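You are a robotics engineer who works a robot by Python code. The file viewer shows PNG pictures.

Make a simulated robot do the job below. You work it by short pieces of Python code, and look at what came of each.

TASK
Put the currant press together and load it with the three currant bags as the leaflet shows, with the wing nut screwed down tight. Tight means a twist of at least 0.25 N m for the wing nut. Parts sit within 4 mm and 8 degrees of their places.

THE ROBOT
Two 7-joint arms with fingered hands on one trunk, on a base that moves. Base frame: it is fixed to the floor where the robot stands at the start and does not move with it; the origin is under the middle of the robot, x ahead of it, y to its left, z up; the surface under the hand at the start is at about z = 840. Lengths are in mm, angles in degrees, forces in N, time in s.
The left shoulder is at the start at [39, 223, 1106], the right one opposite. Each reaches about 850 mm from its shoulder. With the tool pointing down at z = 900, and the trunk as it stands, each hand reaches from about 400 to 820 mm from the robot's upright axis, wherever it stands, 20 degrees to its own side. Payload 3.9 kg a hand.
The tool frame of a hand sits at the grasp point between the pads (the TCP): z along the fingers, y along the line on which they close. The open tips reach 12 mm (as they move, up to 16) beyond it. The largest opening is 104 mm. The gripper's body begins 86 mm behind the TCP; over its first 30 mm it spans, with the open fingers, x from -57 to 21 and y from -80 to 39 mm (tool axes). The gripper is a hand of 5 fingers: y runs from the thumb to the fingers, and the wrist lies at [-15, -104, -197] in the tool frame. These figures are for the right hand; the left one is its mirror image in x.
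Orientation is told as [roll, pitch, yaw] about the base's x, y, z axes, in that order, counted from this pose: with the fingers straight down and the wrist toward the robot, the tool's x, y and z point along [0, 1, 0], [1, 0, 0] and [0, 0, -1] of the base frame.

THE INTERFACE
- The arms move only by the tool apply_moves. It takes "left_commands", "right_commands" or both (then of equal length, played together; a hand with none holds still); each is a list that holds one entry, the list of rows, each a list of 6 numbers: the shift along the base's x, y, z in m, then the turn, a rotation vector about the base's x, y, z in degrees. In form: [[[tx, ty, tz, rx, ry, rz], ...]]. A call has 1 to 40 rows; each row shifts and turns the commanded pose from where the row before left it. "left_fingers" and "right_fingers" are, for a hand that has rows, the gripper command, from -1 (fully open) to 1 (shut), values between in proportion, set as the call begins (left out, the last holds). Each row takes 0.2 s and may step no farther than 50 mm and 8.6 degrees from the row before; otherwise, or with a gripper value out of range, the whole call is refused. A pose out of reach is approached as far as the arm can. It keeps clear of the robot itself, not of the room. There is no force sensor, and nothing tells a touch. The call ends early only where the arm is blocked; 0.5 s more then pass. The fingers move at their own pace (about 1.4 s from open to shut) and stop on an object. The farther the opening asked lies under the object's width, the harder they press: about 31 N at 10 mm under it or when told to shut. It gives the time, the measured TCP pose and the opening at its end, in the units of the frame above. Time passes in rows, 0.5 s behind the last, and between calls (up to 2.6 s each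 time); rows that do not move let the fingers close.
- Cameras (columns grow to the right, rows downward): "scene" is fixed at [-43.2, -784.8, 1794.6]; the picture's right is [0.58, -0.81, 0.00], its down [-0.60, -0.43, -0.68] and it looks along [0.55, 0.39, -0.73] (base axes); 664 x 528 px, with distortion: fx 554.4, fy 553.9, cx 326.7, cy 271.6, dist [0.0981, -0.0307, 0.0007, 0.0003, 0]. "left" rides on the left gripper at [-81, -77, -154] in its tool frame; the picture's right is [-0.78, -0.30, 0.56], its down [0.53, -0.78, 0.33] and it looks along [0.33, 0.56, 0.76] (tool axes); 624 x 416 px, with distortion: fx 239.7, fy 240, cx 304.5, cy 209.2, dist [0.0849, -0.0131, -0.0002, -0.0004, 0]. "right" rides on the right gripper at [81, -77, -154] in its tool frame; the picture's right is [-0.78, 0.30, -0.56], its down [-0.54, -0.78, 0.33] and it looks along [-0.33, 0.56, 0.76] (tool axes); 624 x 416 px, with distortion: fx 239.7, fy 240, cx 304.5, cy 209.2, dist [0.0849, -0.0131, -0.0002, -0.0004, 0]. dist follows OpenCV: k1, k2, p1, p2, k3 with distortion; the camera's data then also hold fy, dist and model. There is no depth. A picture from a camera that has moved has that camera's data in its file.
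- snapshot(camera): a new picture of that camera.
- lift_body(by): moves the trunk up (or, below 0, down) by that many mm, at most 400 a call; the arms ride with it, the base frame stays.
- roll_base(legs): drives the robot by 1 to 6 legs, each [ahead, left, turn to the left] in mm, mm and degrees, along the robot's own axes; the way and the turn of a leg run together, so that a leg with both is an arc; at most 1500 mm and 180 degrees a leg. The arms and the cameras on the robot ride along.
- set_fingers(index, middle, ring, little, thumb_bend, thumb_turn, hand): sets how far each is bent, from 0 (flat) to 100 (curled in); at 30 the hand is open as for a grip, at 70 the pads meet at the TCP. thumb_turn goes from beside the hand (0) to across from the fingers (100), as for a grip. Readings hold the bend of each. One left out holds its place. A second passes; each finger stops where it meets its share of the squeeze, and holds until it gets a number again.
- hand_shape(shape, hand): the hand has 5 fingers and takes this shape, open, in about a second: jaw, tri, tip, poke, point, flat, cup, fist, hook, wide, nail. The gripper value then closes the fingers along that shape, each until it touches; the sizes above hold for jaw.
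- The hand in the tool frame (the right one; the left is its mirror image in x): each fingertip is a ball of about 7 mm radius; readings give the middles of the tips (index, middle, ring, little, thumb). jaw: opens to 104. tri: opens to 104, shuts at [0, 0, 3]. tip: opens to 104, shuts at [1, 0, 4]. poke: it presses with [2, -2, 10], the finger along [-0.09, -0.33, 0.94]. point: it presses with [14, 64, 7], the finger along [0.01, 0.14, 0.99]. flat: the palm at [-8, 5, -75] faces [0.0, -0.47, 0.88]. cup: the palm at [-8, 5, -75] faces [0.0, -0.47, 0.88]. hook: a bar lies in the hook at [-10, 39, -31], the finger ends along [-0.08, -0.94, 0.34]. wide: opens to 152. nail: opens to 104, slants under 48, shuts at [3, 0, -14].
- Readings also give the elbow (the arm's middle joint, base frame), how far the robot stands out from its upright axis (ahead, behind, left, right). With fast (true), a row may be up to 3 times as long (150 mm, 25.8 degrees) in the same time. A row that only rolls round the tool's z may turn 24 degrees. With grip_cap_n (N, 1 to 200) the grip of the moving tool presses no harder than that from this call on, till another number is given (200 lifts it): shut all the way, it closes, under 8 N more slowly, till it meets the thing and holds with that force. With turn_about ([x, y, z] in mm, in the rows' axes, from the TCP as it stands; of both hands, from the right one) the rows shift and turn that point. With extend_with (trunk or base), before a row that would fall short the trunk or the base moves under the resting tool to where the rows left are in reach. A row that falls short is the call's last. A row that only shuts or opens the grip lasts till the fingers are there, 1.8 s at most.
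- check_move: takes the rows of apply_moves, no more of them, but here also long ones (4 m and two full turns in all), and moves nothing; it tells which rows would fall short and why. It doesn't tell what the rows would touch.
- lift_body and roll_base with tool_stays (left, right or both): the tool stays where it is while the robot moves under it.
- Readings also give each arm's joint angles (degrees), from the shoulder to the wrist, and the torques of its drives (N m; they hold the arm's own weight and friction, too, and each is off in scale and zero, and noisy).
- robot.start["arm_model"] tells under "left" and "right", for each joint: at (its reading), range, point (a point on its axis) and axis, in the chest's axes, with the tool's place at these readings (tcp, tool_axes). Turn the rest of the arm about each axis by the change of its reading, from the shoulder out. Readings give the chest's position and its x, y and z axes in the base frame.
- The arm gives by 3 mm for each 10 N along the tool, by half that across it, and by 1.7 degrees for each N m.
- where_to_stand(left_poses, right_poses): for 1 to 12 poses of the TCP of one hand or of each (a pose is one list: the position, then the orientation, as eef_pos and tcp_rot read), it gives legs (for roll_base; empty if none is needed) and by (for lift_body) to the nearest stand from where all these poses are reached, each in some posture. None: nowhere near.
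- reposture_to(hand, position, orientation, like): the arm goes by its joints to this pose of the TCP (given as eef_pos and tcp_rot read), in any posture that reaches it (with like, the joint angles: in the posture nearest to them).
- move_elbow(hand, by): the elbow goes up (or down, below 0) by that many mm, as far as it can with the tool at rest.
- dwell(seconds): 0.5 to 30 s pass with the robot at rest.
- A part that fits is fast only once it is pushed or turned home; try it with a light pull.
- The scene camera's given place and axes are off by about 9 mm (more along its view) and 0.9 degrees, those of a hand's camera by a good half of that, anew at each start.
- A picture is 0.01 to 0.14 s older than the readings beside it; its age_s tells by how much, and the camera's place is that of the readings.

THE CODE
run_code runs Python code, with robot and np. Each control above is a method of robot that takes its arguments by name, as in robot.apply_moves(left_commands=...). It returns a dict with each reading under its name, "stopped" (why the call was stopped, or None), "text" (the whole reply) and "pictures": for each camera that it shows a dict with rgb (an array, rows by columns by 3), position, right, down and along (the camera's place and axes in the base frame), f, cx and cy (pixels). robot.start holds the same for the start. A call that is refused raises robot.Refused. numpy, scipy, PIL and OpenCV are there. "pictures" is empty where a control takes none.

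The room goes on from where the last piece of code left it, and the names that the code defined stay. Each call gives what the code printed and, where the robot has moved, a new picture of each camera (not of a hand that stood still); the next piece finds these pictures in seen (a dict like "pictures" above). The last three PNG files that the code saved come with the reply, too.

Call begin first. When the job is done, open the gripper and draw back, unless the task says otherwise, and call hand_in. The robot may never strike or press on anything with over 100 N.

Request:
begin()

```text
The code runs in /workdir/runs/start0.
clock: 0.0
left_eef_pos: [420.1, 231.3, 1070.7]
left_tcp_rot: [0.0, 0.1, 0.1]
left_opening: 103.3
left_shape: jaw
left_bend: [30.0, 30.0, 30.0, 30.0, 30.0, 97.0]
left_fingertips: [[-6.5, 57.6, 3.0], [10.8, 59.2, 3.4], [28.3, 59.3, 0.5], [43.4, 56.7, -19.2], [0.7, -58.4, 2.0]]
left_joint angles: [82.3, 50.4, -36.0, 126.4, 70.8, -115.2, 57.0]
left_joint torques: [8.15, 1.11, 6.13, -0.34, -0.72, 0.56, -0.05]
left_elbow: [254.8, 467.4, 1071.8]
right_eef_pos: [447.1, -200.3, 1143.1]
right_tcp_rot: [0.0, 0.1, 0.1]
right_opening: 103.6
right_shape: jaw
right_bend: [30.0, 30.0, 30.0, 30.0, 30.0, 97.0]
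right_fingertips: [[5.7, 58.5, 3.5], [-10.9, 59.0, 3.6], [-28.0, 58.9, 0.2], [-43.0, 57.1, -18.3], [0.4, -59.3, 1.5]]
right_joint angles: [101.6, 43.7, -48.3, 112.5, -104.7, 114.9, -122.7]
right_joint torques: [8.98, -0.45, 7.32, -1.98, -0.52, -0.5, 0.05]
right_elbow: [283.5, -439.2, 1148.4]
trunk travel left (down, up): [-225.0, 166.0]
robot x, y, heading: [-0.6, -2.9, -0.1]
stands out: [524.0, 405.0, 546.0, 517.0]
chest position: [-0.6, -0.8, 1108.9]
chest axes: [[0.9948, 0.0, -0.1014], [0.0, 1.0, -0.0002], [0.1014, 0.0002, 0.9948]]
at 0 s; pictures: scene, right, left
```

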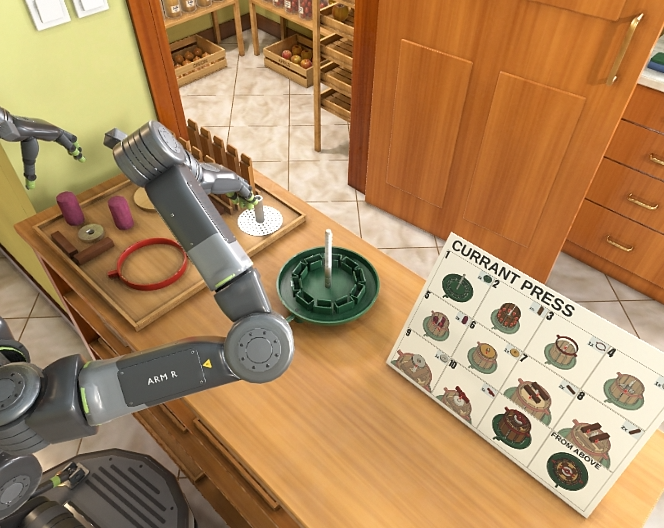

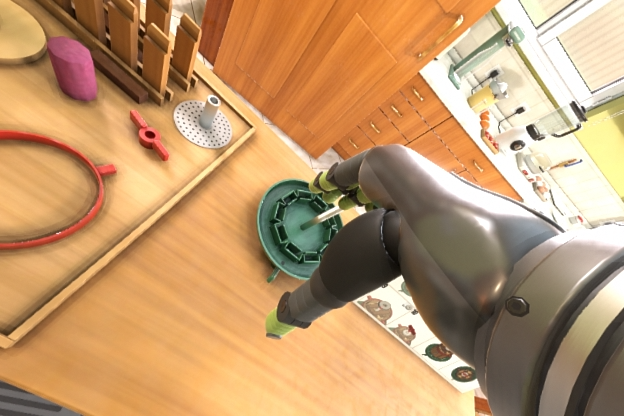

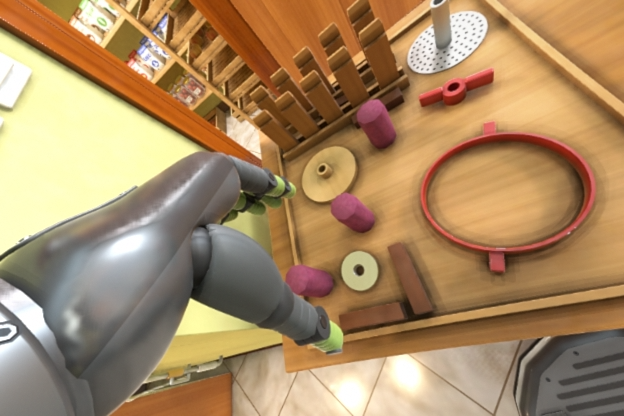

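```python
from PIL import Image
import cv2, json
S=robot.start
print(S.keys())
print(json.dumps(S['arm_model'],default=lambda o:o.tolist() if hasattr(o,'tolist') else str(o)))
for k,p in S['pictures'].items():
    print(k,{a:(b if a!='rgb' else b.shape) for a,b in p.items()})
def crop(p,x0,y0,x1,y1,s=4,name='c.png'):
    im=Image.fromarray(p['rgb'] if isinstance(p,dict) else p).crop((x0,y0,x1,y1))
    im=im.resize((int((x1-x0)*s),int((y1-y0)*s)),Image.LANCZOS); im.save(name); return im
crop(S['pictures']['scene'],380,220,664,528,4,'a.png')
crop(S['pictures']['scene'],0,100,400,350,3,'b.png')
```

```text
dict_keys(['stopped', 'text', 'clock', 'left_eef_pos', 'left_tcp_rot', 'left_opening', 'left_shape', 'left_bend', 'left_fingertips', 'left_joint angles', 'left_joint torques', 'left_elbow', 'right_eef_pos', 'right_tcp_rot', 'right_opening', 'right_shape', 'right_bend', 'right_fingertips', 'right_joint angles', 'right_joint torques', 'right_elbow', 'trunk travel left (down, up)', 'robot x, y, heading', 'stands out', 'chest position', 'chest axes', 'pictures', 'arm_model'])
{"left": {"at": [82.27, 50.35, -35.99, 126.45, 70.79, -115.19, 57.02], "range": [[-66.0, 170.0], [-23.0, 147.0], [-147.0, 147.0], [2.0, 144.0], [-164.0, 164.0], [-115.0, 115.0], [-172.0, 172.0]], "point": [[38.5, 153.4, 0.5], [38.5, 222.9, 0.6], [100.6, 298.5, -7.8], [256.8, 467.6, -12.4], [280.5, 402.1, 57.6], [295.3, 246.0, 190.6], [332.7, 246.0, 150.3]], "axis": [[0.0, -1.0, -0.0002], [0.1332, -0.0002, 0.9911], [-0.6324, -0.77, 0.0849], [0.5391, -0.5161, -0.6655], [-0.0718, 0.7592, -0.6469], [-0.6151, -0.5443, -0.5705], [-0.6799, -0.0002, 0.7333]], "slides": [false, false, false, false, false, false, false], "tcp": [419.2, 231.0, 5.0], "tool_axes": [[-0.0001, 1.0, 0.0002], [0.9948, 0.0001, 0.1017], [0.1017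, 0.0002, -0.9948]]}, "right": {"at": [101.58, 43.7, -48.34, 112.5, -104.71, 114.95, -122.67], "range": [[-66.0, 170.0], [-23.0, 147.0], [-147.0, 147.0], [2.0, 144.0], [-164.0, 164.0], [-115.0, 115.0], [-172.0, 172.0]], "point": [[38.5, -153.7, 0.5], [38.5, -223.2, 0.5], [108.1, -291.1, 14.8], [277.9, -438.8, 63.4], [300.8, -373.5, 134.0], [315.6, -216.6, 266.0], [353.0, -216.6, 225.7]], "axis": [[0.0, -1.0, -0.0002], [0.202, 0.0002, -0.9794], [0.7081, -0.6909, 0.1459], [-0.6007, -0.4807, 0.6389], [0.0721, 0.7633, 0.642], [-0.6176, 0.5396, -0.5722], [0.6797, 0.0001, -0.7335]], "slides": [false, false, false, false, false, false, false], "tcp": [439.5, -201.6, 80.4], "tool_axes": [[-0.0002, 1.0, 0.0], [0.9948, 0.0002, 0.1014], [0.1014, 0.0, -0.9948]]}}
scene {'position': array([ -43.2, -784.8, 1794.6]), 'right': array([ 0.5808, -0.8141,  0.    ]), 'down': array([-0.5979, -0.4265, -0.6787]), 'along': array([ 0.5525,  0.3941, -0.7344]), 'f': 554.4, 'cx': 326.7, 'cy': 271.6, 'fy': 553.9, 'dist': array([ 0.0981, -0.0307,  0.0007,  0.0003,  0.    ]), 'model': 'radial', 'age_s': 0.069, 'rgb': (528, 664, 3)}
right {'position': array([ 370.1, -120.3, 1298.1]), 'right': array([ 0.2972, -0.7762,  0.5561]), 'down': array([-0.7774, -0.5348, -0.3309]), 'along': array([ 0.5543, -0.334 , -0.7623]), 'f': 239.7, 'cx': 304.5, 'cy': 209.2, 'fy': 240.0, 'dist': array([ 0.0849, -0.0131, -0.0002, -0.0004,  0.    ]), 'model': 'radial', 'age_s': 0.038, 'rgb': (416, 624, 3)}
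left {'position': array([ 341.9,  150. , 1223.3]), 'right': array([-0.2968, -0.7764, -0.556 ]), 'down': array([-0.7764,  0.5351, -0.3329]), 'along': array([ 0.556 ,  0.3329, -0.7617]), 'f': 239.7, 'cx': 304.5, 'cy': 209.2, 'fy': 240.0, 'dist': array([ 0.0849, -0.0131, -0.0002, -0.0004,  0.    ]), 'model': 'radial', 'age_s': 0.018, 'rgb': (416, 624, 3)}
at 0 s; pictures: a.png, b.png
```

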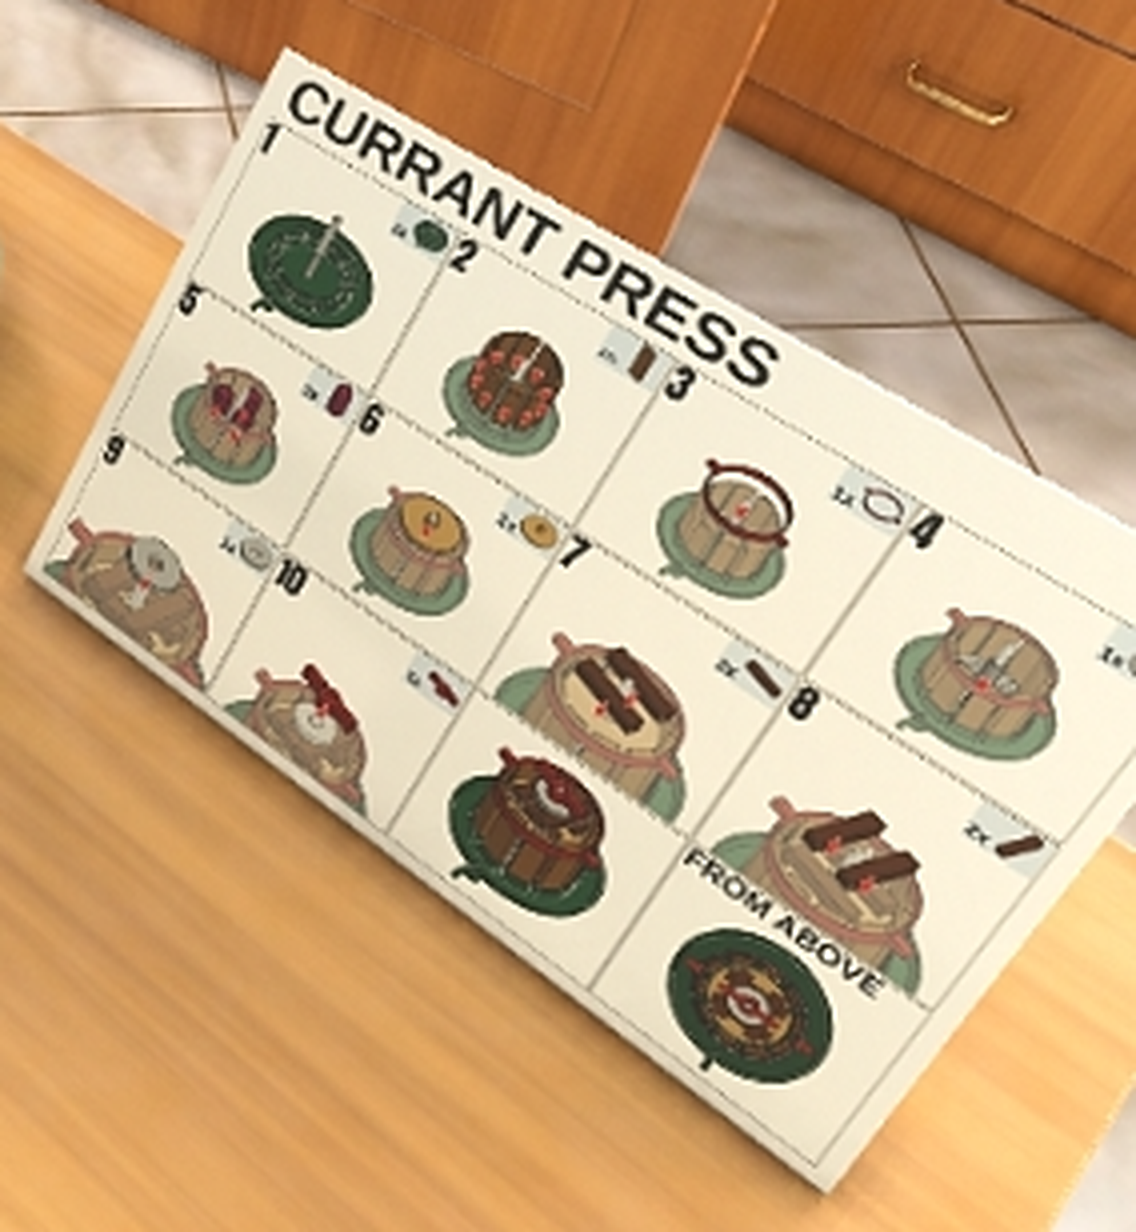

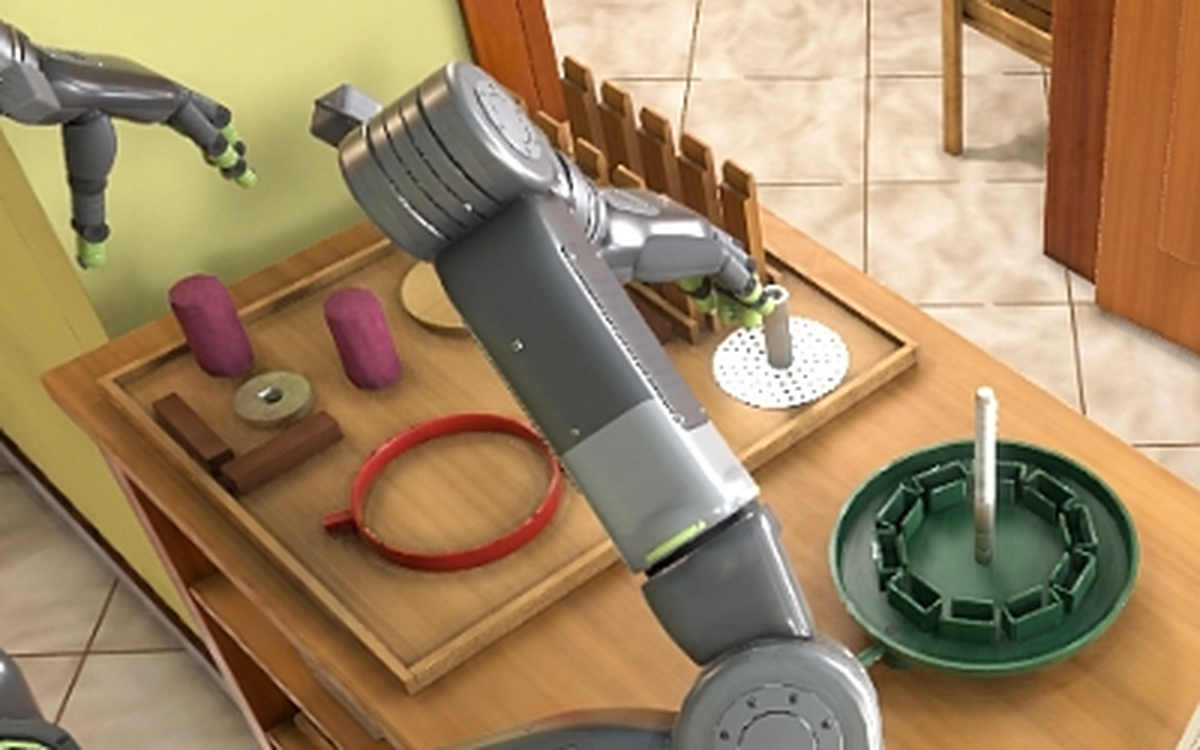

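```python
from scipy.spatial.transform import Rotation as Rot
R0=np.array([[0,1,0],[1,0,0],[0,0,-1]],float).T  # columns tool x,y,z
def rpy2R(rpy): return Rot.from_euler('xyz',rpy,degrees=True).as_matrix()@R0
def R2rpy(R): return Rot.from_matrix(R@R0.T).as_euler('xyz',degrees=True)
def Kof(p): return np.array([[p['f'],0,p['cx']],[0,p['fy'],p['cy']],[0,0,1]])
def Rc(p): return np.array([p['right'],p['down'],p['along']]).T
def ray(p,u,v):
    q=cv2.undistortPointsIter(np.array([[[u,v]]],float),Kof(p),np.array(p['dist']),None,None,(cv2.TERM_CRITERIA_COUNT|cv2.TERM_CRITERIA_EPS,50,1e-9))[0,0]
    d=Rc(p)@np.array([q[0],q[1],1]); return np.array(p['position'],float),d/np.linalg.norm(d)
def onz(p,u,v,z):
    o,d=ray(p,u,v); return o+d*(z-o[2])/d[2]
def proj(p,X):
    X=np.atleast_2d(np.array(X,float)); c=(X-p['position'])@Rc(p)
    x=c[:,0]/c[:,2]; y=c[:,1]/c[:,2]; k1,k2,p1,p2,k3=p['dist']; r2=x*x+y*y
    f=1+k1*r2+k2*r2**2+k3*r2**3
    xd=x*f+2*p1*x*y+p2*(r2+2*x*x); yd=y*f+p1*(r2+2*y*y)+2*p2*x*y
    return np.stack([p['f']*xd+p['cx'],p['fy']*yd+p['cy']],1)
def tri(obs):
    A=np.zeros((3,3));b=np.zeros(3);rs=[]
    for p,u,v in obs:
        o,d=ray(p,u,v);M=np.eye(3)-np.outer(d,d);A+=M;b+=M@o;rs.append((o,M))
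    X=np.linalg.solve(A,b); return X,[round(float(np.linalg.norm(M@(X-o))),1) for o,M in rs]
np.set_printoptions(precision=1,suppress=True,linewidth=150)
sc=S['pictures']['scene'];L0=S['pictures']['left'];R0p=S['pictures']['right']
for n,(u,v,z) in dict(leafBL=(386,362,840),leafBR=(587,518,840),base=(328,286,850),sieve=(260,221,850),tray1=(137,329,850),tray2=(305,216,860),tray3=(33,227,860),hoop=(152,264,860),tabcorner=(14,226,840)).items():
    print(n,onz(sc,u,v,z))
print(tri([(sc,260,221),(L0,445,45),(R0p,204,124)]))
print(tri([(sc,328,286),(R0p,304,227)]))
print(tri([(sc,90,231),(L0,359,270)]))
```

```text
leafBL [ 541.3 -515.8  840. ]
leafBR [ 476.9 -932.3  840. ]
base [ 633.  -306.1  850. ]
sieve [711.5 -39.3 850. ]
tray1 [303.3 -49.4 850. ]
tray2 [ 784.  -127.4  860. ]
tray3 [367.4 380.4 860. ]
hoop [445.6  58.4 860. ]
tabcorner [352.1 444.7 840. ]
(array([717.3, -38.2, 857.8]), [9.7, 4.9, 5.3])
(array([ 625.9, -317. ,  875.1]), [8.9, 8.9])
(array([444.3, 260.7, 860.2]), [7.6, 7.6])
at 0 s; pictures: none, as the robot has not moved
```

```python
BL=onz(sc,386,362,840);BR=onz(sc,587,518,840);e=(BR-BL)/np.linalg.norm(BR-BL)
o,d=ray(sc,452,232);TL=o+d*((BL-o)@e)/(d@e);print(BL,BR,TL,np.linalg.norm(TL-BL),np.linalg.norm(BR-BL))
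last=dict(S)
def upd(r):
    for k,v in r.items():
        if k not in('pictures',): last[k]=v
    if r.get('stopped'): print('STOPPED:',r['stopped'])
    return r
def pose(h): return np.array(last[h+'_eef_pos'],float),rpy2R(last[h+'_tcp_rot'])
def rows_between(p0,Ra,p1,Rb,step=40,astep=7.5,n=None):
    rv=Rot.from_matrix(Rb@Ra.T).as_rotvec(degrees=True);dp=np.array(p1,float)-p0
    if n is None: n=max(1,int(np.ceil(np.linalg.norm(dp)/step)),int(np.ceil(np.linalg.norm(rv)/astep)))
    return [list(dp/n/1000)+list(rv/n)]*n
def send(h,rows,fingers=None,**kw):
    r=None
    for i in range(0,len(rows),40):
        a={h+'_commands':[[list(map(float,x)) for x in rows[i:i+40]]]}
        if fingers is not None: a[h+'_fingers']=float(fingers)
        r=upd(robot.apply_moves(**a,**kw))
        if r.get('stopped'): break
    return r
def toR(o,h):
    if o is None: return pose(h)[1]
    o=np.array(o,float); return o if o.shape==(3,3) else rpy2R(o)
def goto(h,p,o=None,step=40,astep=7.5,fingers=None,**kw):
    p0,Ra=pose(h);Rb=toR(o,h)
    r=send(h,rows_between(p0,Ra,p,Rb,step,astep),fingers,**kw)
    st(h);return r
def chk(h,p,o=None):
    p0,Ra=pose(h);Rb=toR(o,h)
    r=robot.check_move(**{h+'_commands':[[list(map(float,x)) for x in rows_between(p0,Ra,p,Rb,45,8)[:40]]]});print(r['text']);return r
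def st(h): print(h,np.array(last[h+'_eef_pos']),np.array(last[h+'_tcp_rot']),'open',last[h+'_opening'],'q',np.array(last[h+'_joint angles']),'t',last['clock'])
def snap(c):
    r=robot.snapshot(camera=c);upd(r);return r['pictures'][c]
CAM={'right':(np.array([81,-77,-154.]),np.array([[-0.78,0.30,-0.56],[-0.54,-0.78,0.33],[-0.33,0.56,0.76]]).T),
     'left':(np.array([-81,-77,-154.]),np.array([[-0.78,-0.30,0.56],[0.53,-0.78,0.33],[0.33,0.56,0.76]]).T)}
for h in('left','right'):
    p,R=pose(h);pc=S['pictures'][h]
    CAM[h]=(R.T@(pc['position']-p),R.T@Rc(pc));print(h,CAM[h][0],np.round(CAM[h][1].T,3).tolist())
def fakecam(h,p,o):
    R=toR(o,h);pc=dict(S['pictures'][h]);pc['position']=np.array(p)+R@CAM[h][0];M=R@CAM[h][1]
    pc['right'],pc['down'],pc['along']=M.T;return pc
TR=TL+BR-BL
for p,o in [((480,-560,1000),(0,-20,-45)),((450,-700,1000),(0,-20,-45)),((450,-700,1000),(0,-30,-60)),((430,-760,1020),(20,-30,-60))]:
    c=fakecam('right',p,o);print(p,o,c['position'],c['along'],proj(c,[BL,BR,TR,TL]).tolist())
```

```text
[ 541.3 -515.8  840. ] [ 476.9 -932.3  840. ] [ 694.3 -539.4 1097.3] 300.2521727030233 421.4886138918054
left [ -81.2  -78.6 -152.5] [[-0.776, -0.297, 0.557], [0.536, -0.775, 0.334], [0.332, 0.558, 0.761]]
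right [  80.1  -77.1 -154.9] [[-0.777, 0.295, -0.557], [-0.533, -0.778, 0.332], [-0.335, 0.555, 0.761]]
(480, -560, 1000) (0, -20, -45) [ 448.  -414.6 1119.1] [ 0.3 -0.8 -0.5] [[151.03608501366722, 286.4992723466626], [359.10548103868, 255.05546938593977], [417.4257566262375, 126.13596782542638], [224.81460906106395, -60.61166541885342]]
(450, -700, 1000) (0, -20, -45) [ 418.  -554.6 1119.1] [ 0.3 -0.8 -0.5] [[-149.70161777782482, 320.6901846492595], [318.8449260533371, 256.4844838435382], [384.02913021268296, 94.89244486848712], [11.518421299314639, -182.90477102410085]]
(450, -700, 1000) (0, -30, -60) [ 447.3 -535.  1095.6] [ 0.1 -0.9 -0.4] [[-229.5087271688334, 459.3551758483582], [286.5107630413686, 252.23361260551584], [323.1459960709788, 86.77271787647071], [18785.079720731494, 20096.83273040492]]
(430, -760, 1020) (20, -30, -60) [ 372.7 -616.1 1131.2] [ 0.4 -0.8 -0.4] [[-182.5026649993397, 483.80589858798106], [302.14617003141564, 280.63157970832776], [299.7397845781263, 101.22938484269076], [960.1012695922348, 513.1246047381555]]
at 0 s; pictures: none, as the robot has not moved
```

```python
up=(TL-BL)/np.linalg.norm(TL-BL);nl=np.cross(e,up);print(np.round(nl,2).tolist())
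if nl[0]>0: nl=-nl
def leaf(a,b): return BL+e*a+up*b
def tool_for_view(h,X,dist,uv,o):
    # put X at pixel uv at given distance with tool orientation o
    R=toR(o,h);c=fakecam(h,(0,0,0),R);oo,d=ray(c,*uv)
    return X-d*dist-oo,d
HP=np.array([[x,y,z] for x in(-58,24) for y in(-68,74) for z in(-129,11)]+[[81,-77,-154],[-15,-104,-197]],float)
for o in [(0,-20,-20),(0,-15,-10),(0,-10,0),(0,0,0),(0,-10,-20)]:
    p,d=tool_for_view('right',leaf(210,150),300,(170,170),o)
    R=rpy2R(o);print(o,p,'cos',round(-d@nl,2),'clear',round(((p+HP@R.T-BL)@nl).min()),proj(fakecam('right',p,o),[BL,BR,TR,TL]).round().tolist())
```

```text
[-0.85, 0.13, 0.52]
(0, -20, -20) [ 456.5 -821.8 1051.3] cos 0.98 clear 83 [[-279.0, 214.0], [270.0, 322.0], [372.0, 150.0], [-101.0, -240.0]]
(0, -15, -10) [ 481.  -844.2 1059. ] cos 0.95 clear 61 [[-215.0, 168.0], [259.0, 339.0], [390.0, 170.0], [-47.0, -227.0]]
(0, -10, 0) [ 509.7 -860.7 1066. ] cos 0.89 clear 28 [[-146.0, 133.0], [240.0, 356.0], [404.0, 197.0], [14.0, -208.0]]
(0, 0, 0) [ 527.8 -860.7 1077.7] cos 0.81 clear 13 [[-109.0, 124.0], [242.0, 338.0], [410.0, 208.0], [-21.0, -257.0]]
(0, -10, -20) [ 471.4 -827.2 1066. ] cos 0.93 clear 69 [[-223.0, 207.0], [272.0, 308.0], [385.0, 147.0], [-111.0, -231.0]]
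at 0 s; pictures: none, as the robot has not moved
```

```python
o=(0,-20,-20)
p,d=tool_for_view('right',leaf(90,150),290,(170,190),o);print(p)
chk('right',p,o)
r=goto('right',p,o)
V1=snap('right');crop(V1,0,0,400,416,3,'a.png')
```

```text
[ 496.3 -698.2 1058. ]
right hand would fall short: row 12 (row 12: joint 7 at its end (1 is at the shoulder); short by 28.0 mm and 1.0 degrees; another posture of the arm reaches the last pose; with extend_with the robot looks for a place from which the rows are in reach)
right fingertips at the last pose, as now bent (base frame): [[550.0, -713.0, 1076.0], [545.0, -729.0, 1076.0], [538.0, -745.0, 1080.0], [525.0, -756.0, 1097.0], [444.0, -681.0, 1037.0]]
right [ 492.2 -679.  1060.4] [ -0.3 -19.6 -19.8] open 103.6 q [  91.    89.8  -65.    77.4 -101.8   53.7 -172.2] t 4.2
at 4 s; pictures: scene, right, a.png
```

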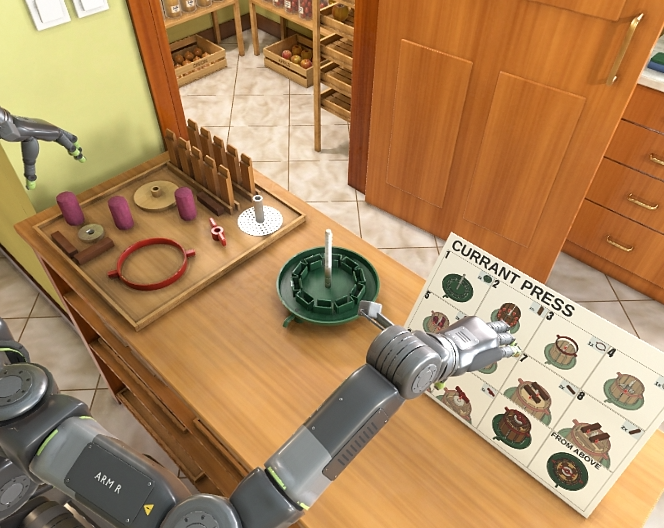

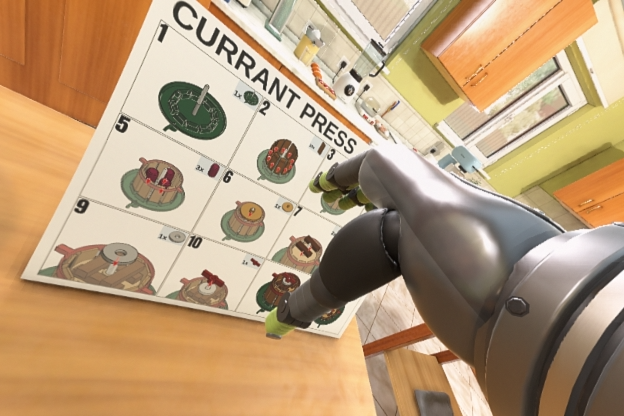

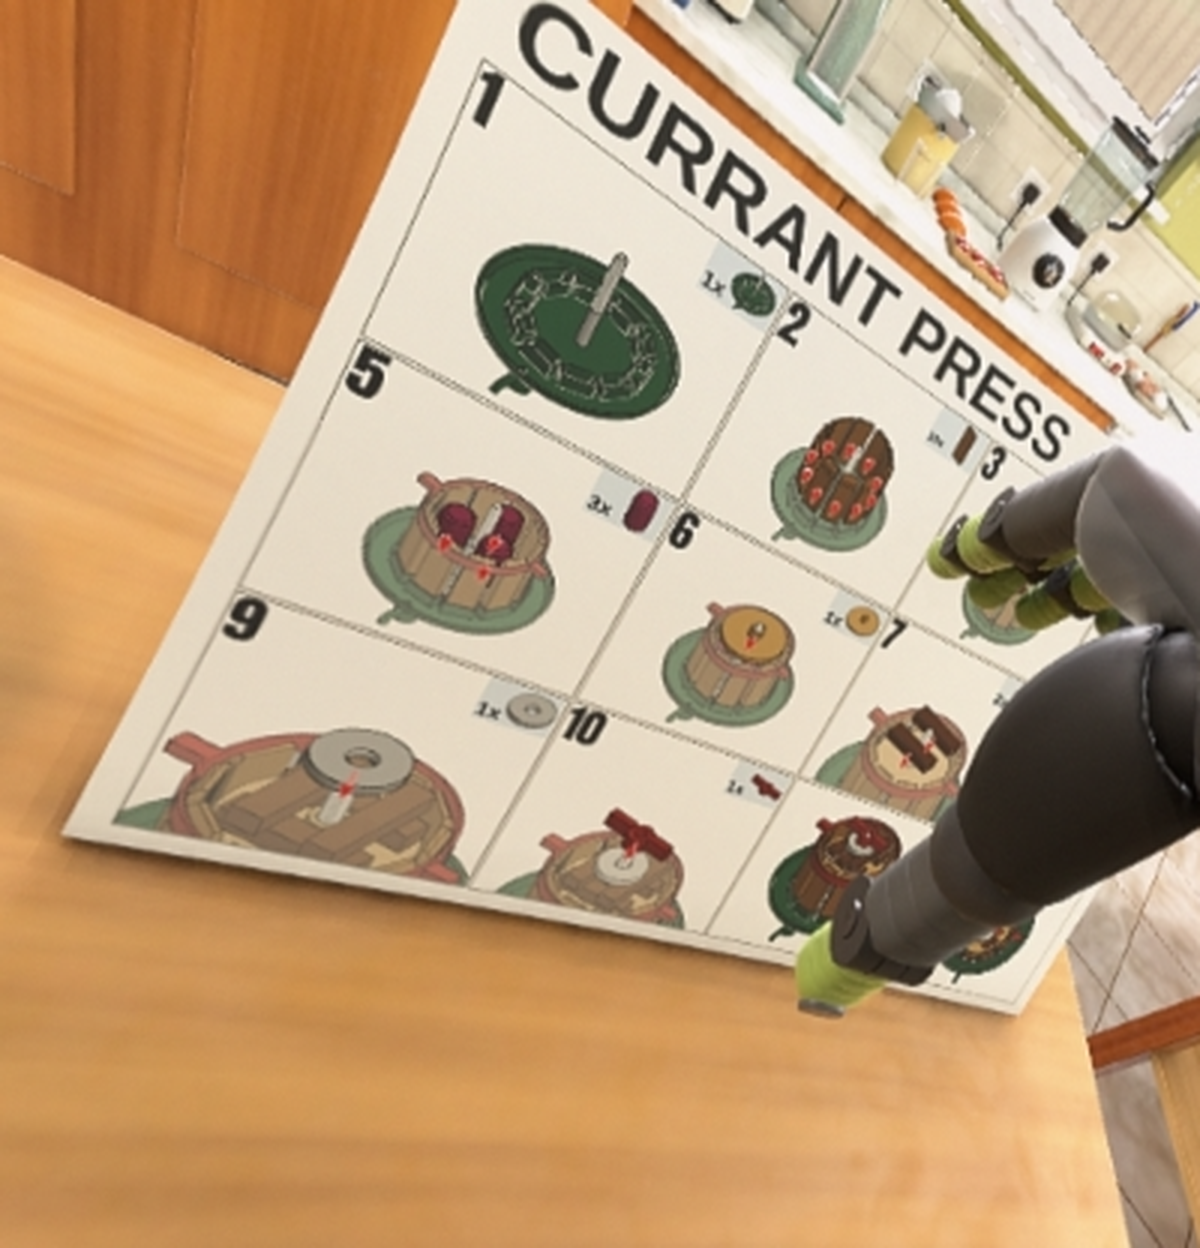

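```python
SC1=seen['scene']
from scipy.optimize import least_squares
AM=S['arm_model']
def fk_chest(h,q,full=False):
    m=AM[h];T=np.eye(4);pts=[]
    for i in range(7):
        a=np.array(m['axis'][i]);a=a/np.linalg.norm(a);p=np.array(m['point'][i])
        pts.append(T[:3,:3]@p+T[:3,3])
        Ri=Rot.from_rotvec(a*np.radians(q[i]-m['at'][i])).as_matrix()
        Ti=np.eye(4);Ti[:3,:3]=Ri;Ti[:3,3]=p-Ri@p;T=T@Ti
    P=T[:3,:3]@np.array(m['tcp'])+T[:3,3];R=T[:3,:3]@np.array(m['tool_axes']).T
    return (P,R,np.array(pts)) if full else (P,R)
def chest(): return np.array(last['chest position']),np.array(last['chest axes']).T
def fk(h,q,ch=None):
    c,C=ch or chest();P,R,pts=fk_chest(h,q,True);return c+C@P,C@R,c+pts@C.T
print(fk('right',last['right_joint angles'])[0],last['right_eef_pos'],R2rpy(fk('right',last['right_joint angles'])[1]),last['chest position'],last['chest axes'])
def ik(h,p,o,q0=None,ch=None,marg=3,w=0.02):
    R=toR(o,h);rg=np.array(AM[h]['range']);lo,hi=rg[:,0]+marg,rg[:,1]-marg
    q0=np.clip(np.array(last[h+'_joint angles'] if q0 is None else q0,float),lo+.01,hi-.01)
    def f(q):
        P,Rq,_=fk(h,q,ch);return np.r_[P-p,3*Rot.from_matrix(Rq@R.T).as_rotvec(degrees=True),w*(q-q0)]
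    s=least_squares(f,q0,bounds=(lo,hi),max_nfev=60);return s.x,np.linalg.norm(s.fun[:6])
def rect(pc,o,ex,ey,w,h,s=3,name=None):
    a,b=np.meshgrid(np.arange(int(w*s))/s,np.arange(int(h*s))/s)
    X=np.array(o)+a[...,None]*np.array(ex)+b[...,None]*np.array(ey)
    uv=proj(pc,X.reshape(-1,3)).reshape(a.shape+(2,)).astype(np.float32)
    im=cv2.remap(pc['rgb'],uv[...,0],uv[...,1],cv2.INTER_CUBIC)
    if name: Image.fromarray(im).save(name)
    return im
rect(V1,TL-e*10+up*10,e,-up,330,320,4,'a.png')
crop(SC1,0,100,400,350,4,'b.png')
for b in (210,330):
  for o in [(0,-20,-20),(0,-20,-35),(15,-20,-30)]:
    p,d=tool_for_view('right',leaf(b,150),290,(170,190),o);q,err=ik('right',p,o);print(b,o,p,q,round(err,1))
```

```text
[ 489.3 -678.2 1061.9] [492.2, -679.0, 1060.4] [ -0.2 -19.5 -19.9] [-1.2, -0.2, 1109.3] [[0.995, 0.0001, -0.0998], [0.0, 1.0, 0.0013], [0.0998, -0.0013, 0.995]]
210 (0, -20, -20) [ 478.  -816.8 1058. ] [ 157.5   83.8 -144.    59.1 -102.1   38.1 -169. ] 51.1
210 (0, -20, -35) [ 460.6 -786.2 1058. ] [ 164.1   85.8 -144.    61.3 -103.2   48.  -169. ] 2.0
210 (15, -20, -30) [ 463.1 -823.6 1026.9] [ 159.4   88.7 -144.    56.6  -92.6   37.7 -169. ] 47.4
330 (0, -20, -20) [ 459.7 -935.4 1058. ] [ 142.7   78.9 -144.    41.9  -97.2   21.5 -169. ] 95.9
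330 (0, -20, -35) [ 442.2 -904.7 1058. ] [ 148.1   79.  -144.    42.   -95.5   31.7 -169. ] 47.6
330 (15, -20, -30) [ 444.8 -942.2 1026.9] [ 128.2   83.2 -122.9   39.6  -90.1   25.2 -169. ] 97.0
at 4 s; pictures: a.png, b.png
```

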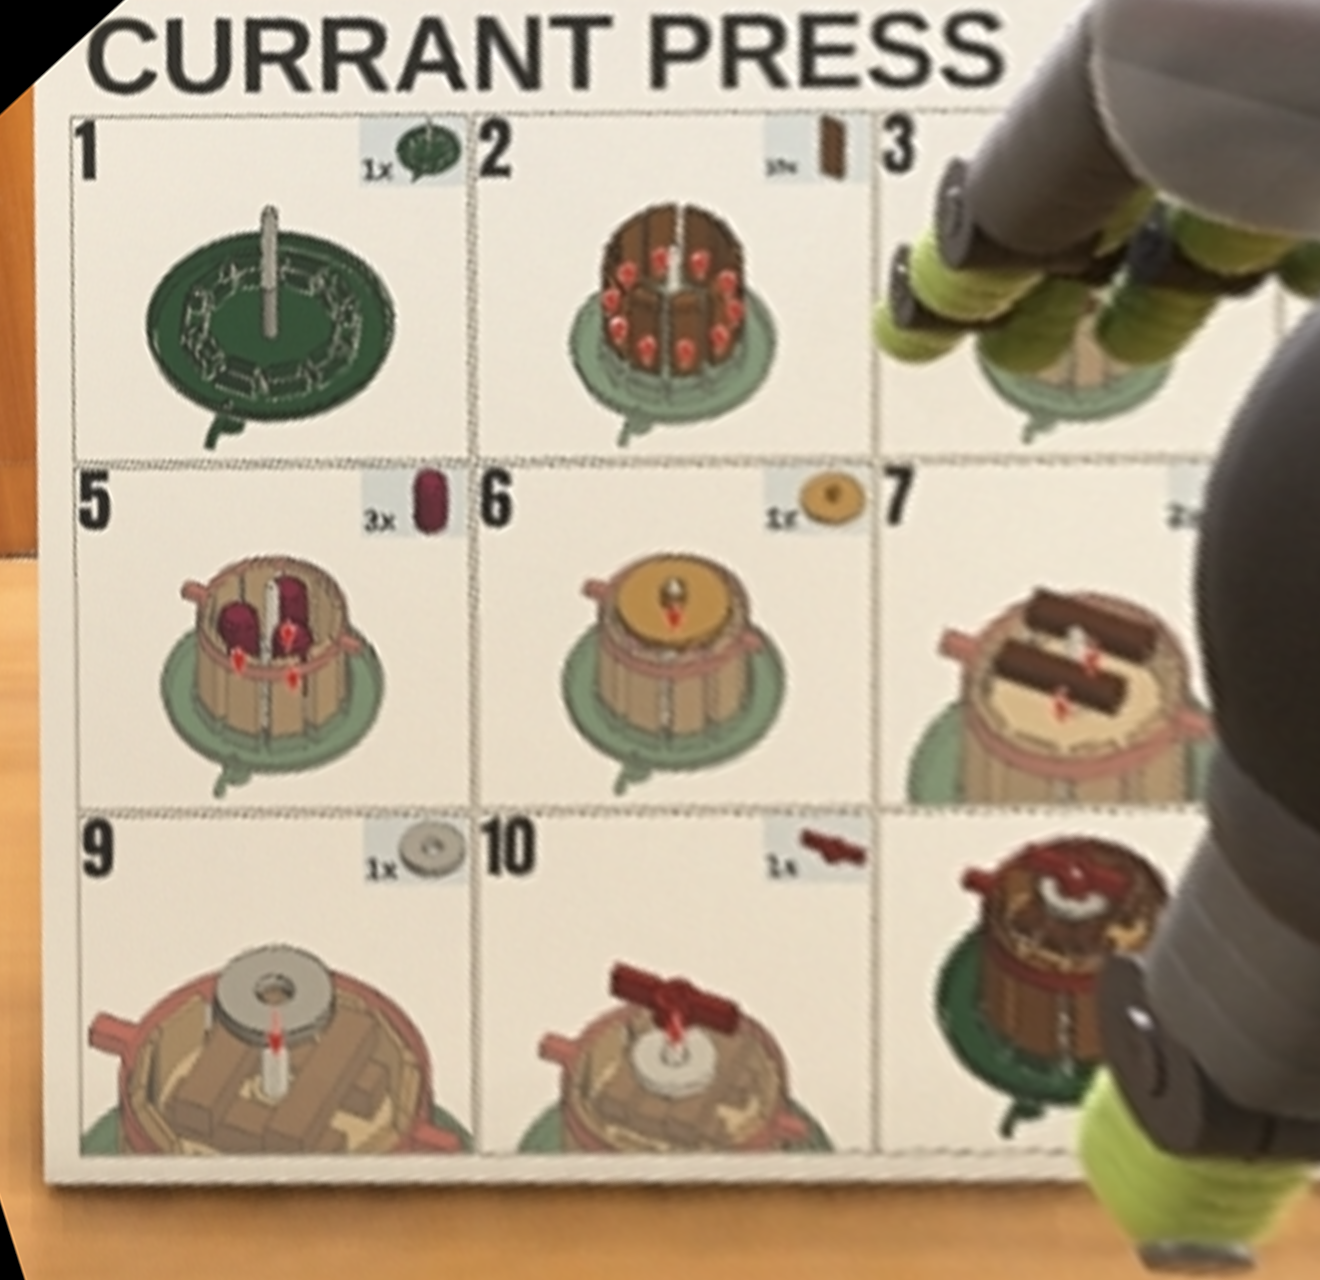

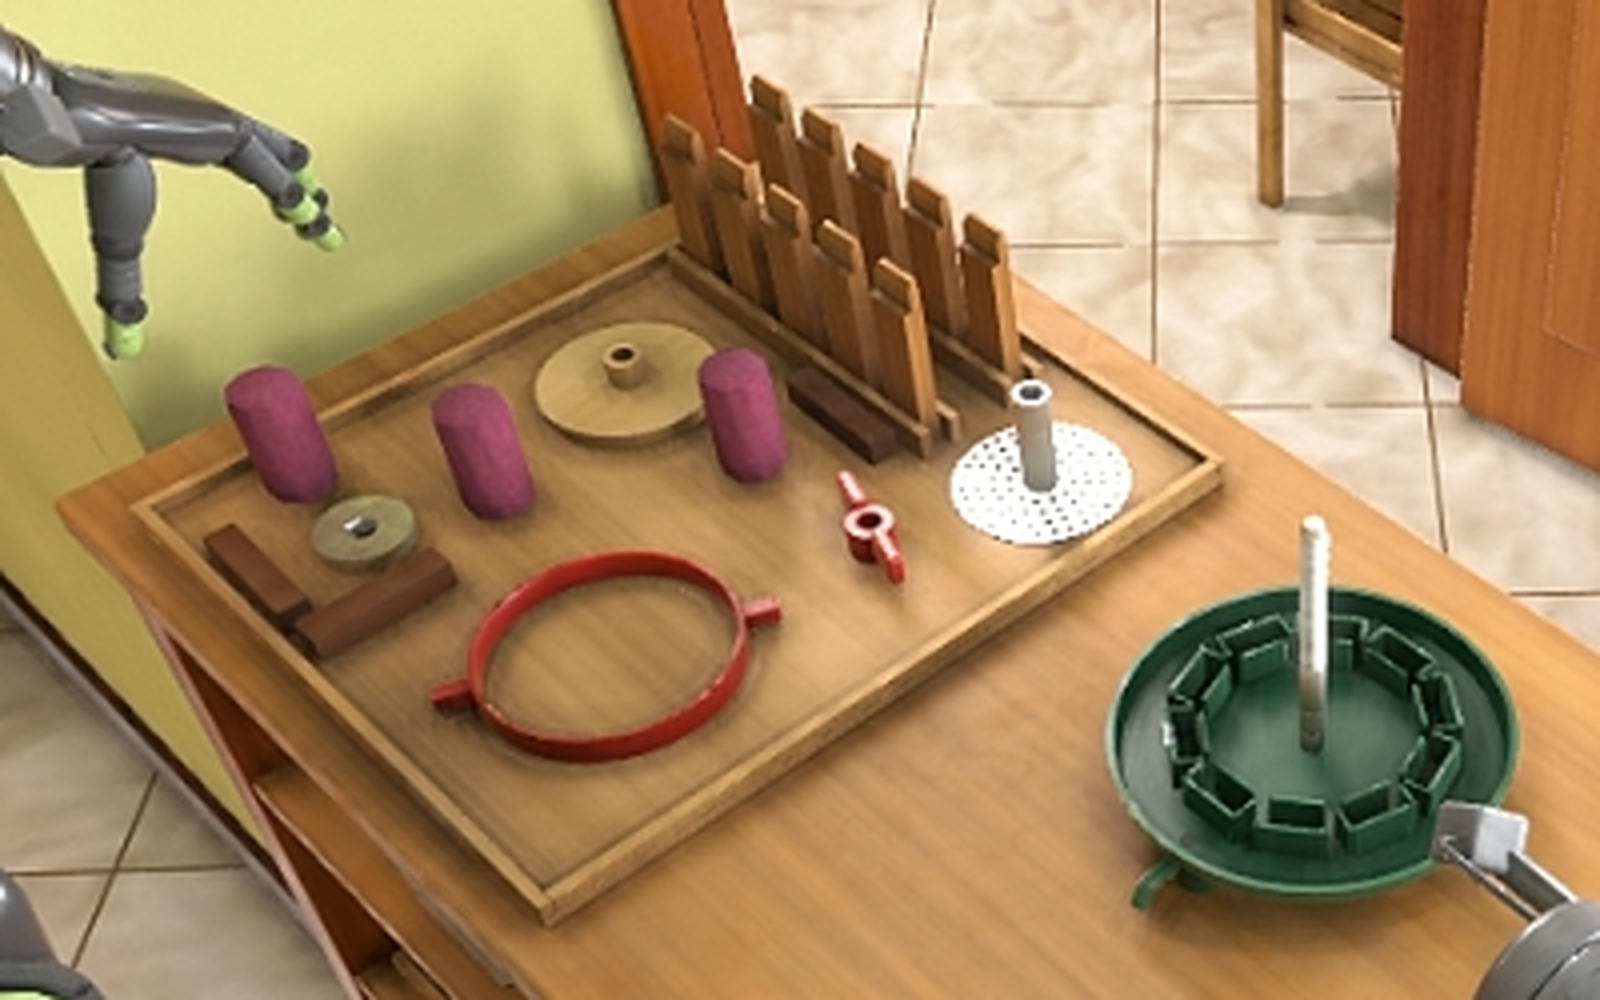

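```python
goto('right',(420,-600,1130),(0,-25,-25))
q=np.array(last['right_joint angles']);qf=q.copy();qf[4]+=180;qf[5]*=-1;qf[6]+=180;print(qf)
for b in (230,330):
  for o in [(0,-20,-20),(0,-20,-35),(15,-20,-30)]:
    p,d=tool_for_view('right',leaf(b,150),290,(170,190),o);qq,err=ik('right',p,o,qf);print(b,o,p,qq,round(err,1))
r=upd(robot.reposture_to(hand='right',position=[420,-600,1130],orientation=[0,-25,-25],like=list(map(float,qf))));print(r['text'])
```

```text
right [ 422.4 -598.1 1130.9] [  0.2 -25.1 -25.2] open 103.6 q [  93.7  101.6  -57.8  105.9 -111.7   64.5 -149. ] t 5.6
[ 93.7 101.6 -57.8 105.9  68.3 -64.5  31. ]
230 (0, -20, -20) [ 475.  -836.6 1058. ] [110.3  65.3 -48.5   7.6  75.8 -58.2 -48.6] 7.3
230 (0, -20, -35) [ 457.5 -805.9 1058. ] [ 90.9  84.6 -60.1  53.7  72.8 -52.7   1.4] 0.0
230 (15, -20, -30) [ 460.  -843.4 1026.9] [102.6  69.1 -46.3   7.4  87.2 -57.9 -41.7] 11.3
330 (0, -20, -20) [ 459.7 -935.4 1058. ] [106.1  69.1 -49.7   7.3  83.2 -44.9 -54.6] 62.7
330 (0, -20, -35) [ 442.2 -904.7 1058. ] [109.8  67.5 -50.2   7.4  68.1 -47.1 -36.7] 20.0
330 (15, -20, -30) [ 444.8 -942.2 1026.9] [ 99.   72.3 -53.9   7.3  99.7 -44.2 -46.3] 68.4
clock: 10.2
left_eef_pos: [418.7, 230.6, 1071.0]
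left_tcp_rot: [0.1, 0.1, 0.1]
left_opening: 103.3
left_shape: jaw
left_bend: [30.0, 30.0, 30.0, 30.0, 30.0, 97.0]
left_fingertips: [[-6.5, 57.6, 3.0], [10.8, 59.2, 3.4], [28.3, 59.3, 0.5], [43.4, 56.7, -19.2], [0.7, -58.4, 2.0]]
left_joint angles: [82.0, 50.3, -36.0, 126.4, 70.6, -115.2, 56.9]
left_joint torques: [8.2, 1.34, 6.05, -0.36, -0.72, 0.59, -0.04]
left_elbow: [253.9, 465.1, 1071.1]
right_eef_pos: [420.0, -599.3, 1131.3]
right_tcp_rot: [0.0, -25.2, -24.9]
right_opening: 103.6
right_shape: jaw
right_bend: [30.0, 30.0, 30.0, 30.0, 30.0, 97.0]
right_fingertips: [[5.7, 58.5, 3.5], [-10.9, 59.0, 3.6], [-28.0, 58.9, 0.2], [-43.0, 57.1, -18.3], [0.4, -59.3, 1.5]]
right_joint angles: [89.1, 102.9, -54.8, 106.1, 69.3, -62.4, 31.1]
right_joint torques: [2.39, 1.85, 9.85, -1.55, -0.37, 1.14, 0.03]
right_elbow: [-15.7, -546.5, 1124.5]
trunk travel left (down, up): [-226.0, 166.0]
robot x, y, heading: [-0.6, -2.9, -0.1]
stands out: [495.0, 405.0, 544.0, 667.0]
chest position: [-1.6, -1.3, 1109.8]
chest axes: [[0.9951, 0.0001, -0.0994], [0.0, 1.0, 0.001], [0.0994, -0.001, 0.9951]]
at 10 s; pictures: scene, right
```

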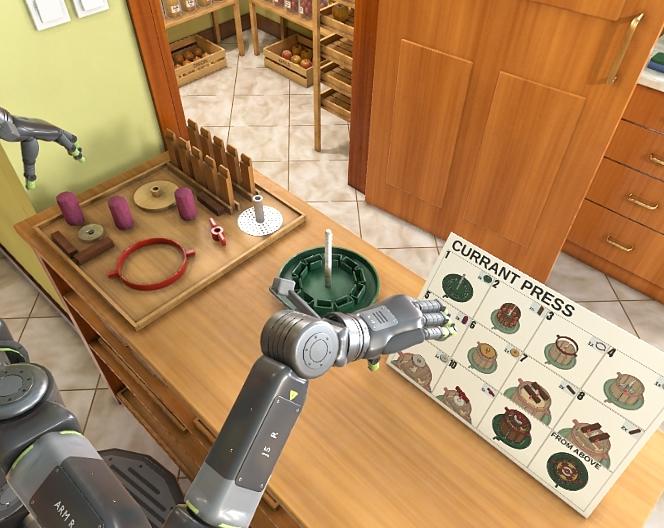

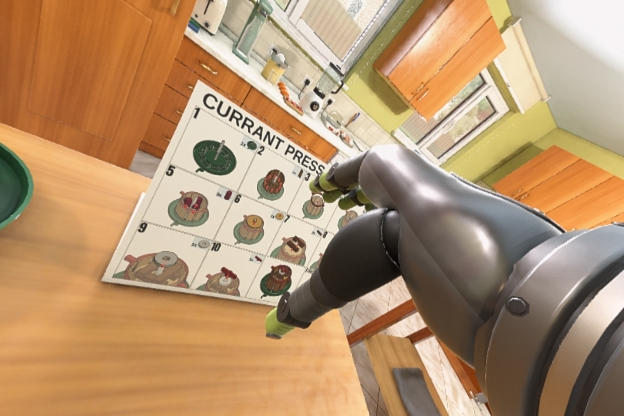

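```python
o=(0,-20,-48)
p,d=tool_for_view('right',leaf(320,130),270,(150,200),o);qq,err=ik('right',p,o);print(p,qq,err,round(((p+HP@rpy2R(o).T-BL)@nl).min()))
if err<1:
    goto('right',p,o);V2=snap('right');rect(V2,TL+e*150+up*10,e,-up,290,320,4,'a.png')
```

```text
[ 439.2 -887.4 1036.8] [ 97.4  73.7 -58.2  26.5  62.9 -47.7  -3.9] 0.0779016385270297 85
right [ 437.5 -889.2 1034.7] [  0.  -19.5 -48.2] open 103.6 q [ 94.7  72.8 -49.9  25.6  58.3 -49.2  -5.4] t 12.6
at 13 s; pictures: scene, right, a.png
```

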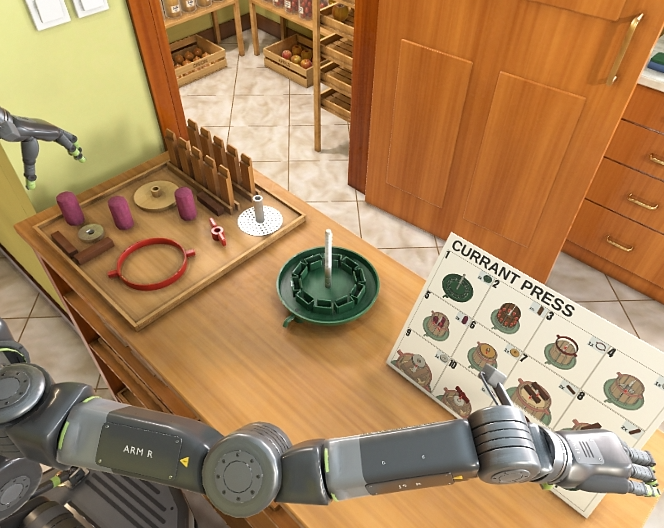

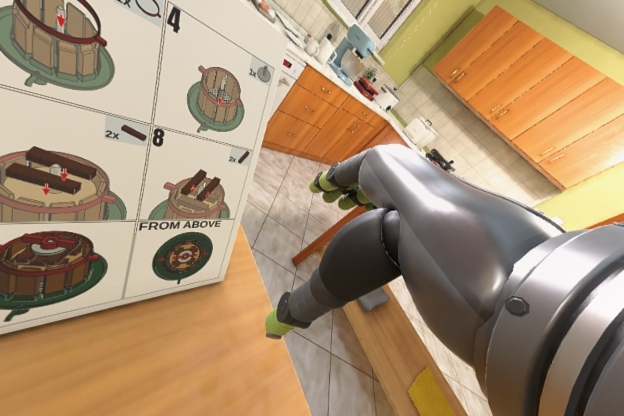

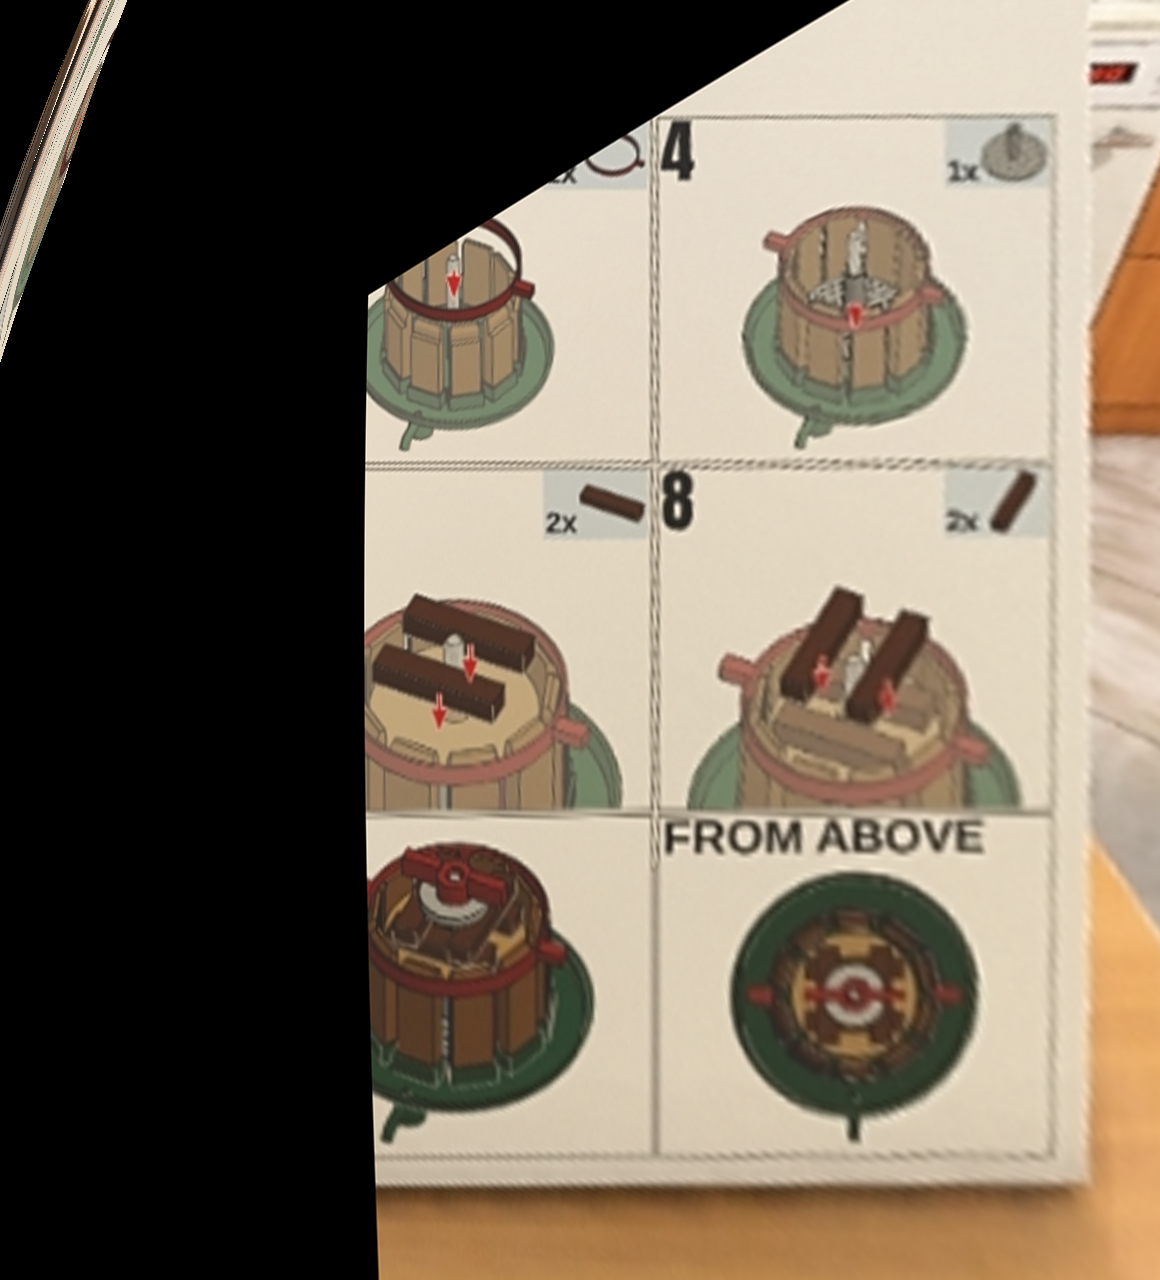

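```python
def clear_leaf(h,p,R,q):
    pts=p+HP@R.T
    _,_,J=fk(h,q);arm=np.array([J[3]+(J[5]-J[3])*t for t in np.linspace(0,1,5)])
    return min(((pts-BL)@nl).min(),pts[:,2].min()-840,((arm-BL)@nl).min()-55,arm[:,2].min()-840-55)
def best_view(a,b,n=300,seed=0):
    rng=np.random.default_rng(seed);best=[]
    X=leaf(a,b);C=[leaf(a+i*40,b+j*38) for i in(-1,1) for j in(-1,1)]
    for _ in range(6000):
        o=(rng.uniform(-25,25),rng.uniform(-45,-10),rng.uniform(-70,-20));dist=rng.uniform(120,230);uv=(rng.uniform(70,200),rng.uniform(90,300))
        p,d=tool_for_view('right',X,dist,uv,o);R=rpy2R(o);pts=p+HP@R.T
        if min(((pts-BL)@nl).min(),pts[:,2].min()-840)<50 or -d@nl<0.85: continue
        c=fakecam('right',p,R);U=proj(c,C)
        if U.min()<0 or U[:,0].max()>260 or U[:,1].max()>415: continue
        u=proj(c,[X,X+e,X+up]);s=np.linalg.svd(u[1:]-u[0])[1].min()
        best.append((s,p,o))
    best.sort(key=lambda t:-t[0])
    for s,p,o in best[:n]:
        q,err=ik('right',p,o,marg=8)
        if err<0.5 and q[3]>25 and clear_leaf('right',p,rpy2R(o),q)>45: return s,p,o,q
for a,b in [(363,61),(263,61),(263,235),(63,150)]: print(a,b,best_view(a,b,60))
```

```text
363 61 (np.float64(1.3467714439592355), array([ 386.5, -926. ,  947.5]), (-1.4112375713774483, -25.34256360782766, -62.789659526236775), array([ 69.6,  83.5, -62.6,  40.5,  52.2, -32.8,  38.6]))
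263 61 (np.float64(1.3705822689028162), array([ 459.5, -843.9,  960.7]), (14.021134548826936, -44.68135006025774, -60.66162198111209), array([ 71.8,  91.5, -83.8,  67.4,  -9.8, -25.3, 122.3]))
263 235 (np.float64(1.6267076580681077), array([ 505.4, -863.9, 1036.4]), (9.807722517044638, -33.52061985823891, -61.22951250074595), array([ 76.3,  75.8, -50.4,  46. ,  39. , -35.9,  42.8]))
63 150 (np.float64(1.626707658068269), array([ 492.6, -659.6,  963.6]), (9.807722517044638, -33.52061985823891, -61.22951250074595), array([ 71.4,  89.7, -72.6, 100.9,  16.3, -63.4,  96.7]))
at 13 s; pictures: none, as the robot has not moved
```

```python
goto('right',(390,-900,1010),(-1.4,-25.3,-62.8));goto('right',(386.5,-926,947.5));V3=snap('right')
rect(V3,leaf(310,110),e,-up,110,105,9,'a.png')
goto('right',(390,-880,1036),(9.8,-33.5,-61.2));goto('right',(505.4,-863.9,1036.4));V4=snap('right')
rect(V4,leaf(210,285),e,-up,110,105,9,'b.png')
goto('right',(440,-660,1010));goto('right',(492.6,-659.6,963.6));V5=snap('right')
rect(V5,leaf(10,198),e,-up,110,105,9,'c.png')
goto('right',(420,-600,1100),(0,-20,-40))
```

```text
right [ 391.6 -898.3 1010.3] [ -1.2 -25.7 -62.7] open 103.6 q [ 83.2  88.4 -67.3  53.   47.1 -44.2  40.4] t 13.5
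right [ 385.4 -926.7  948.5] [ -1.7 -25.5 -62.5] open 103.6 q [ 75.9  84.3 -70.8  40.9  53.9 -31.9  38.9] t 14.5
right [ 389.5 -878.8 1035.5] [ 10.3 -33.5 -61.7] open 103.6 q [ 76.   98.6 -68.4  64.7  50.9 -29.2  52.7] t 15.6
right [ 507.8 -865.1 1036.2] [ 10.2 -33.4 -61.6] open 103.6 q [ 82.3  76.6 -59.3  45.5  41.3 -35.   44.6] t 16.9
right [ 436.7 -661.2 1008.4] [ 10.3 -33.6 -61.7] open 103.6 q [ 67.7 101.4 -65.1 110.8  22.7 -63.4  94.6] t 18.6
right [ 495.4 -659.9  963.4] [ 10.1 -33.4 -61.6] open 103.6 q [ 65.3  89.9 -66.  101.   16.6 -63.6  96.7] t 19.5
right [ 418.7 -598.6 1102.3] [ -0.2 -20.3 -39.7] open 103.6 q [ 79.9  98.8 -47.9 109.4  57.4 -76.4  49.3] t 21.2
at 21 s; pictures: scene, right, a.png, b.png, c.png
```

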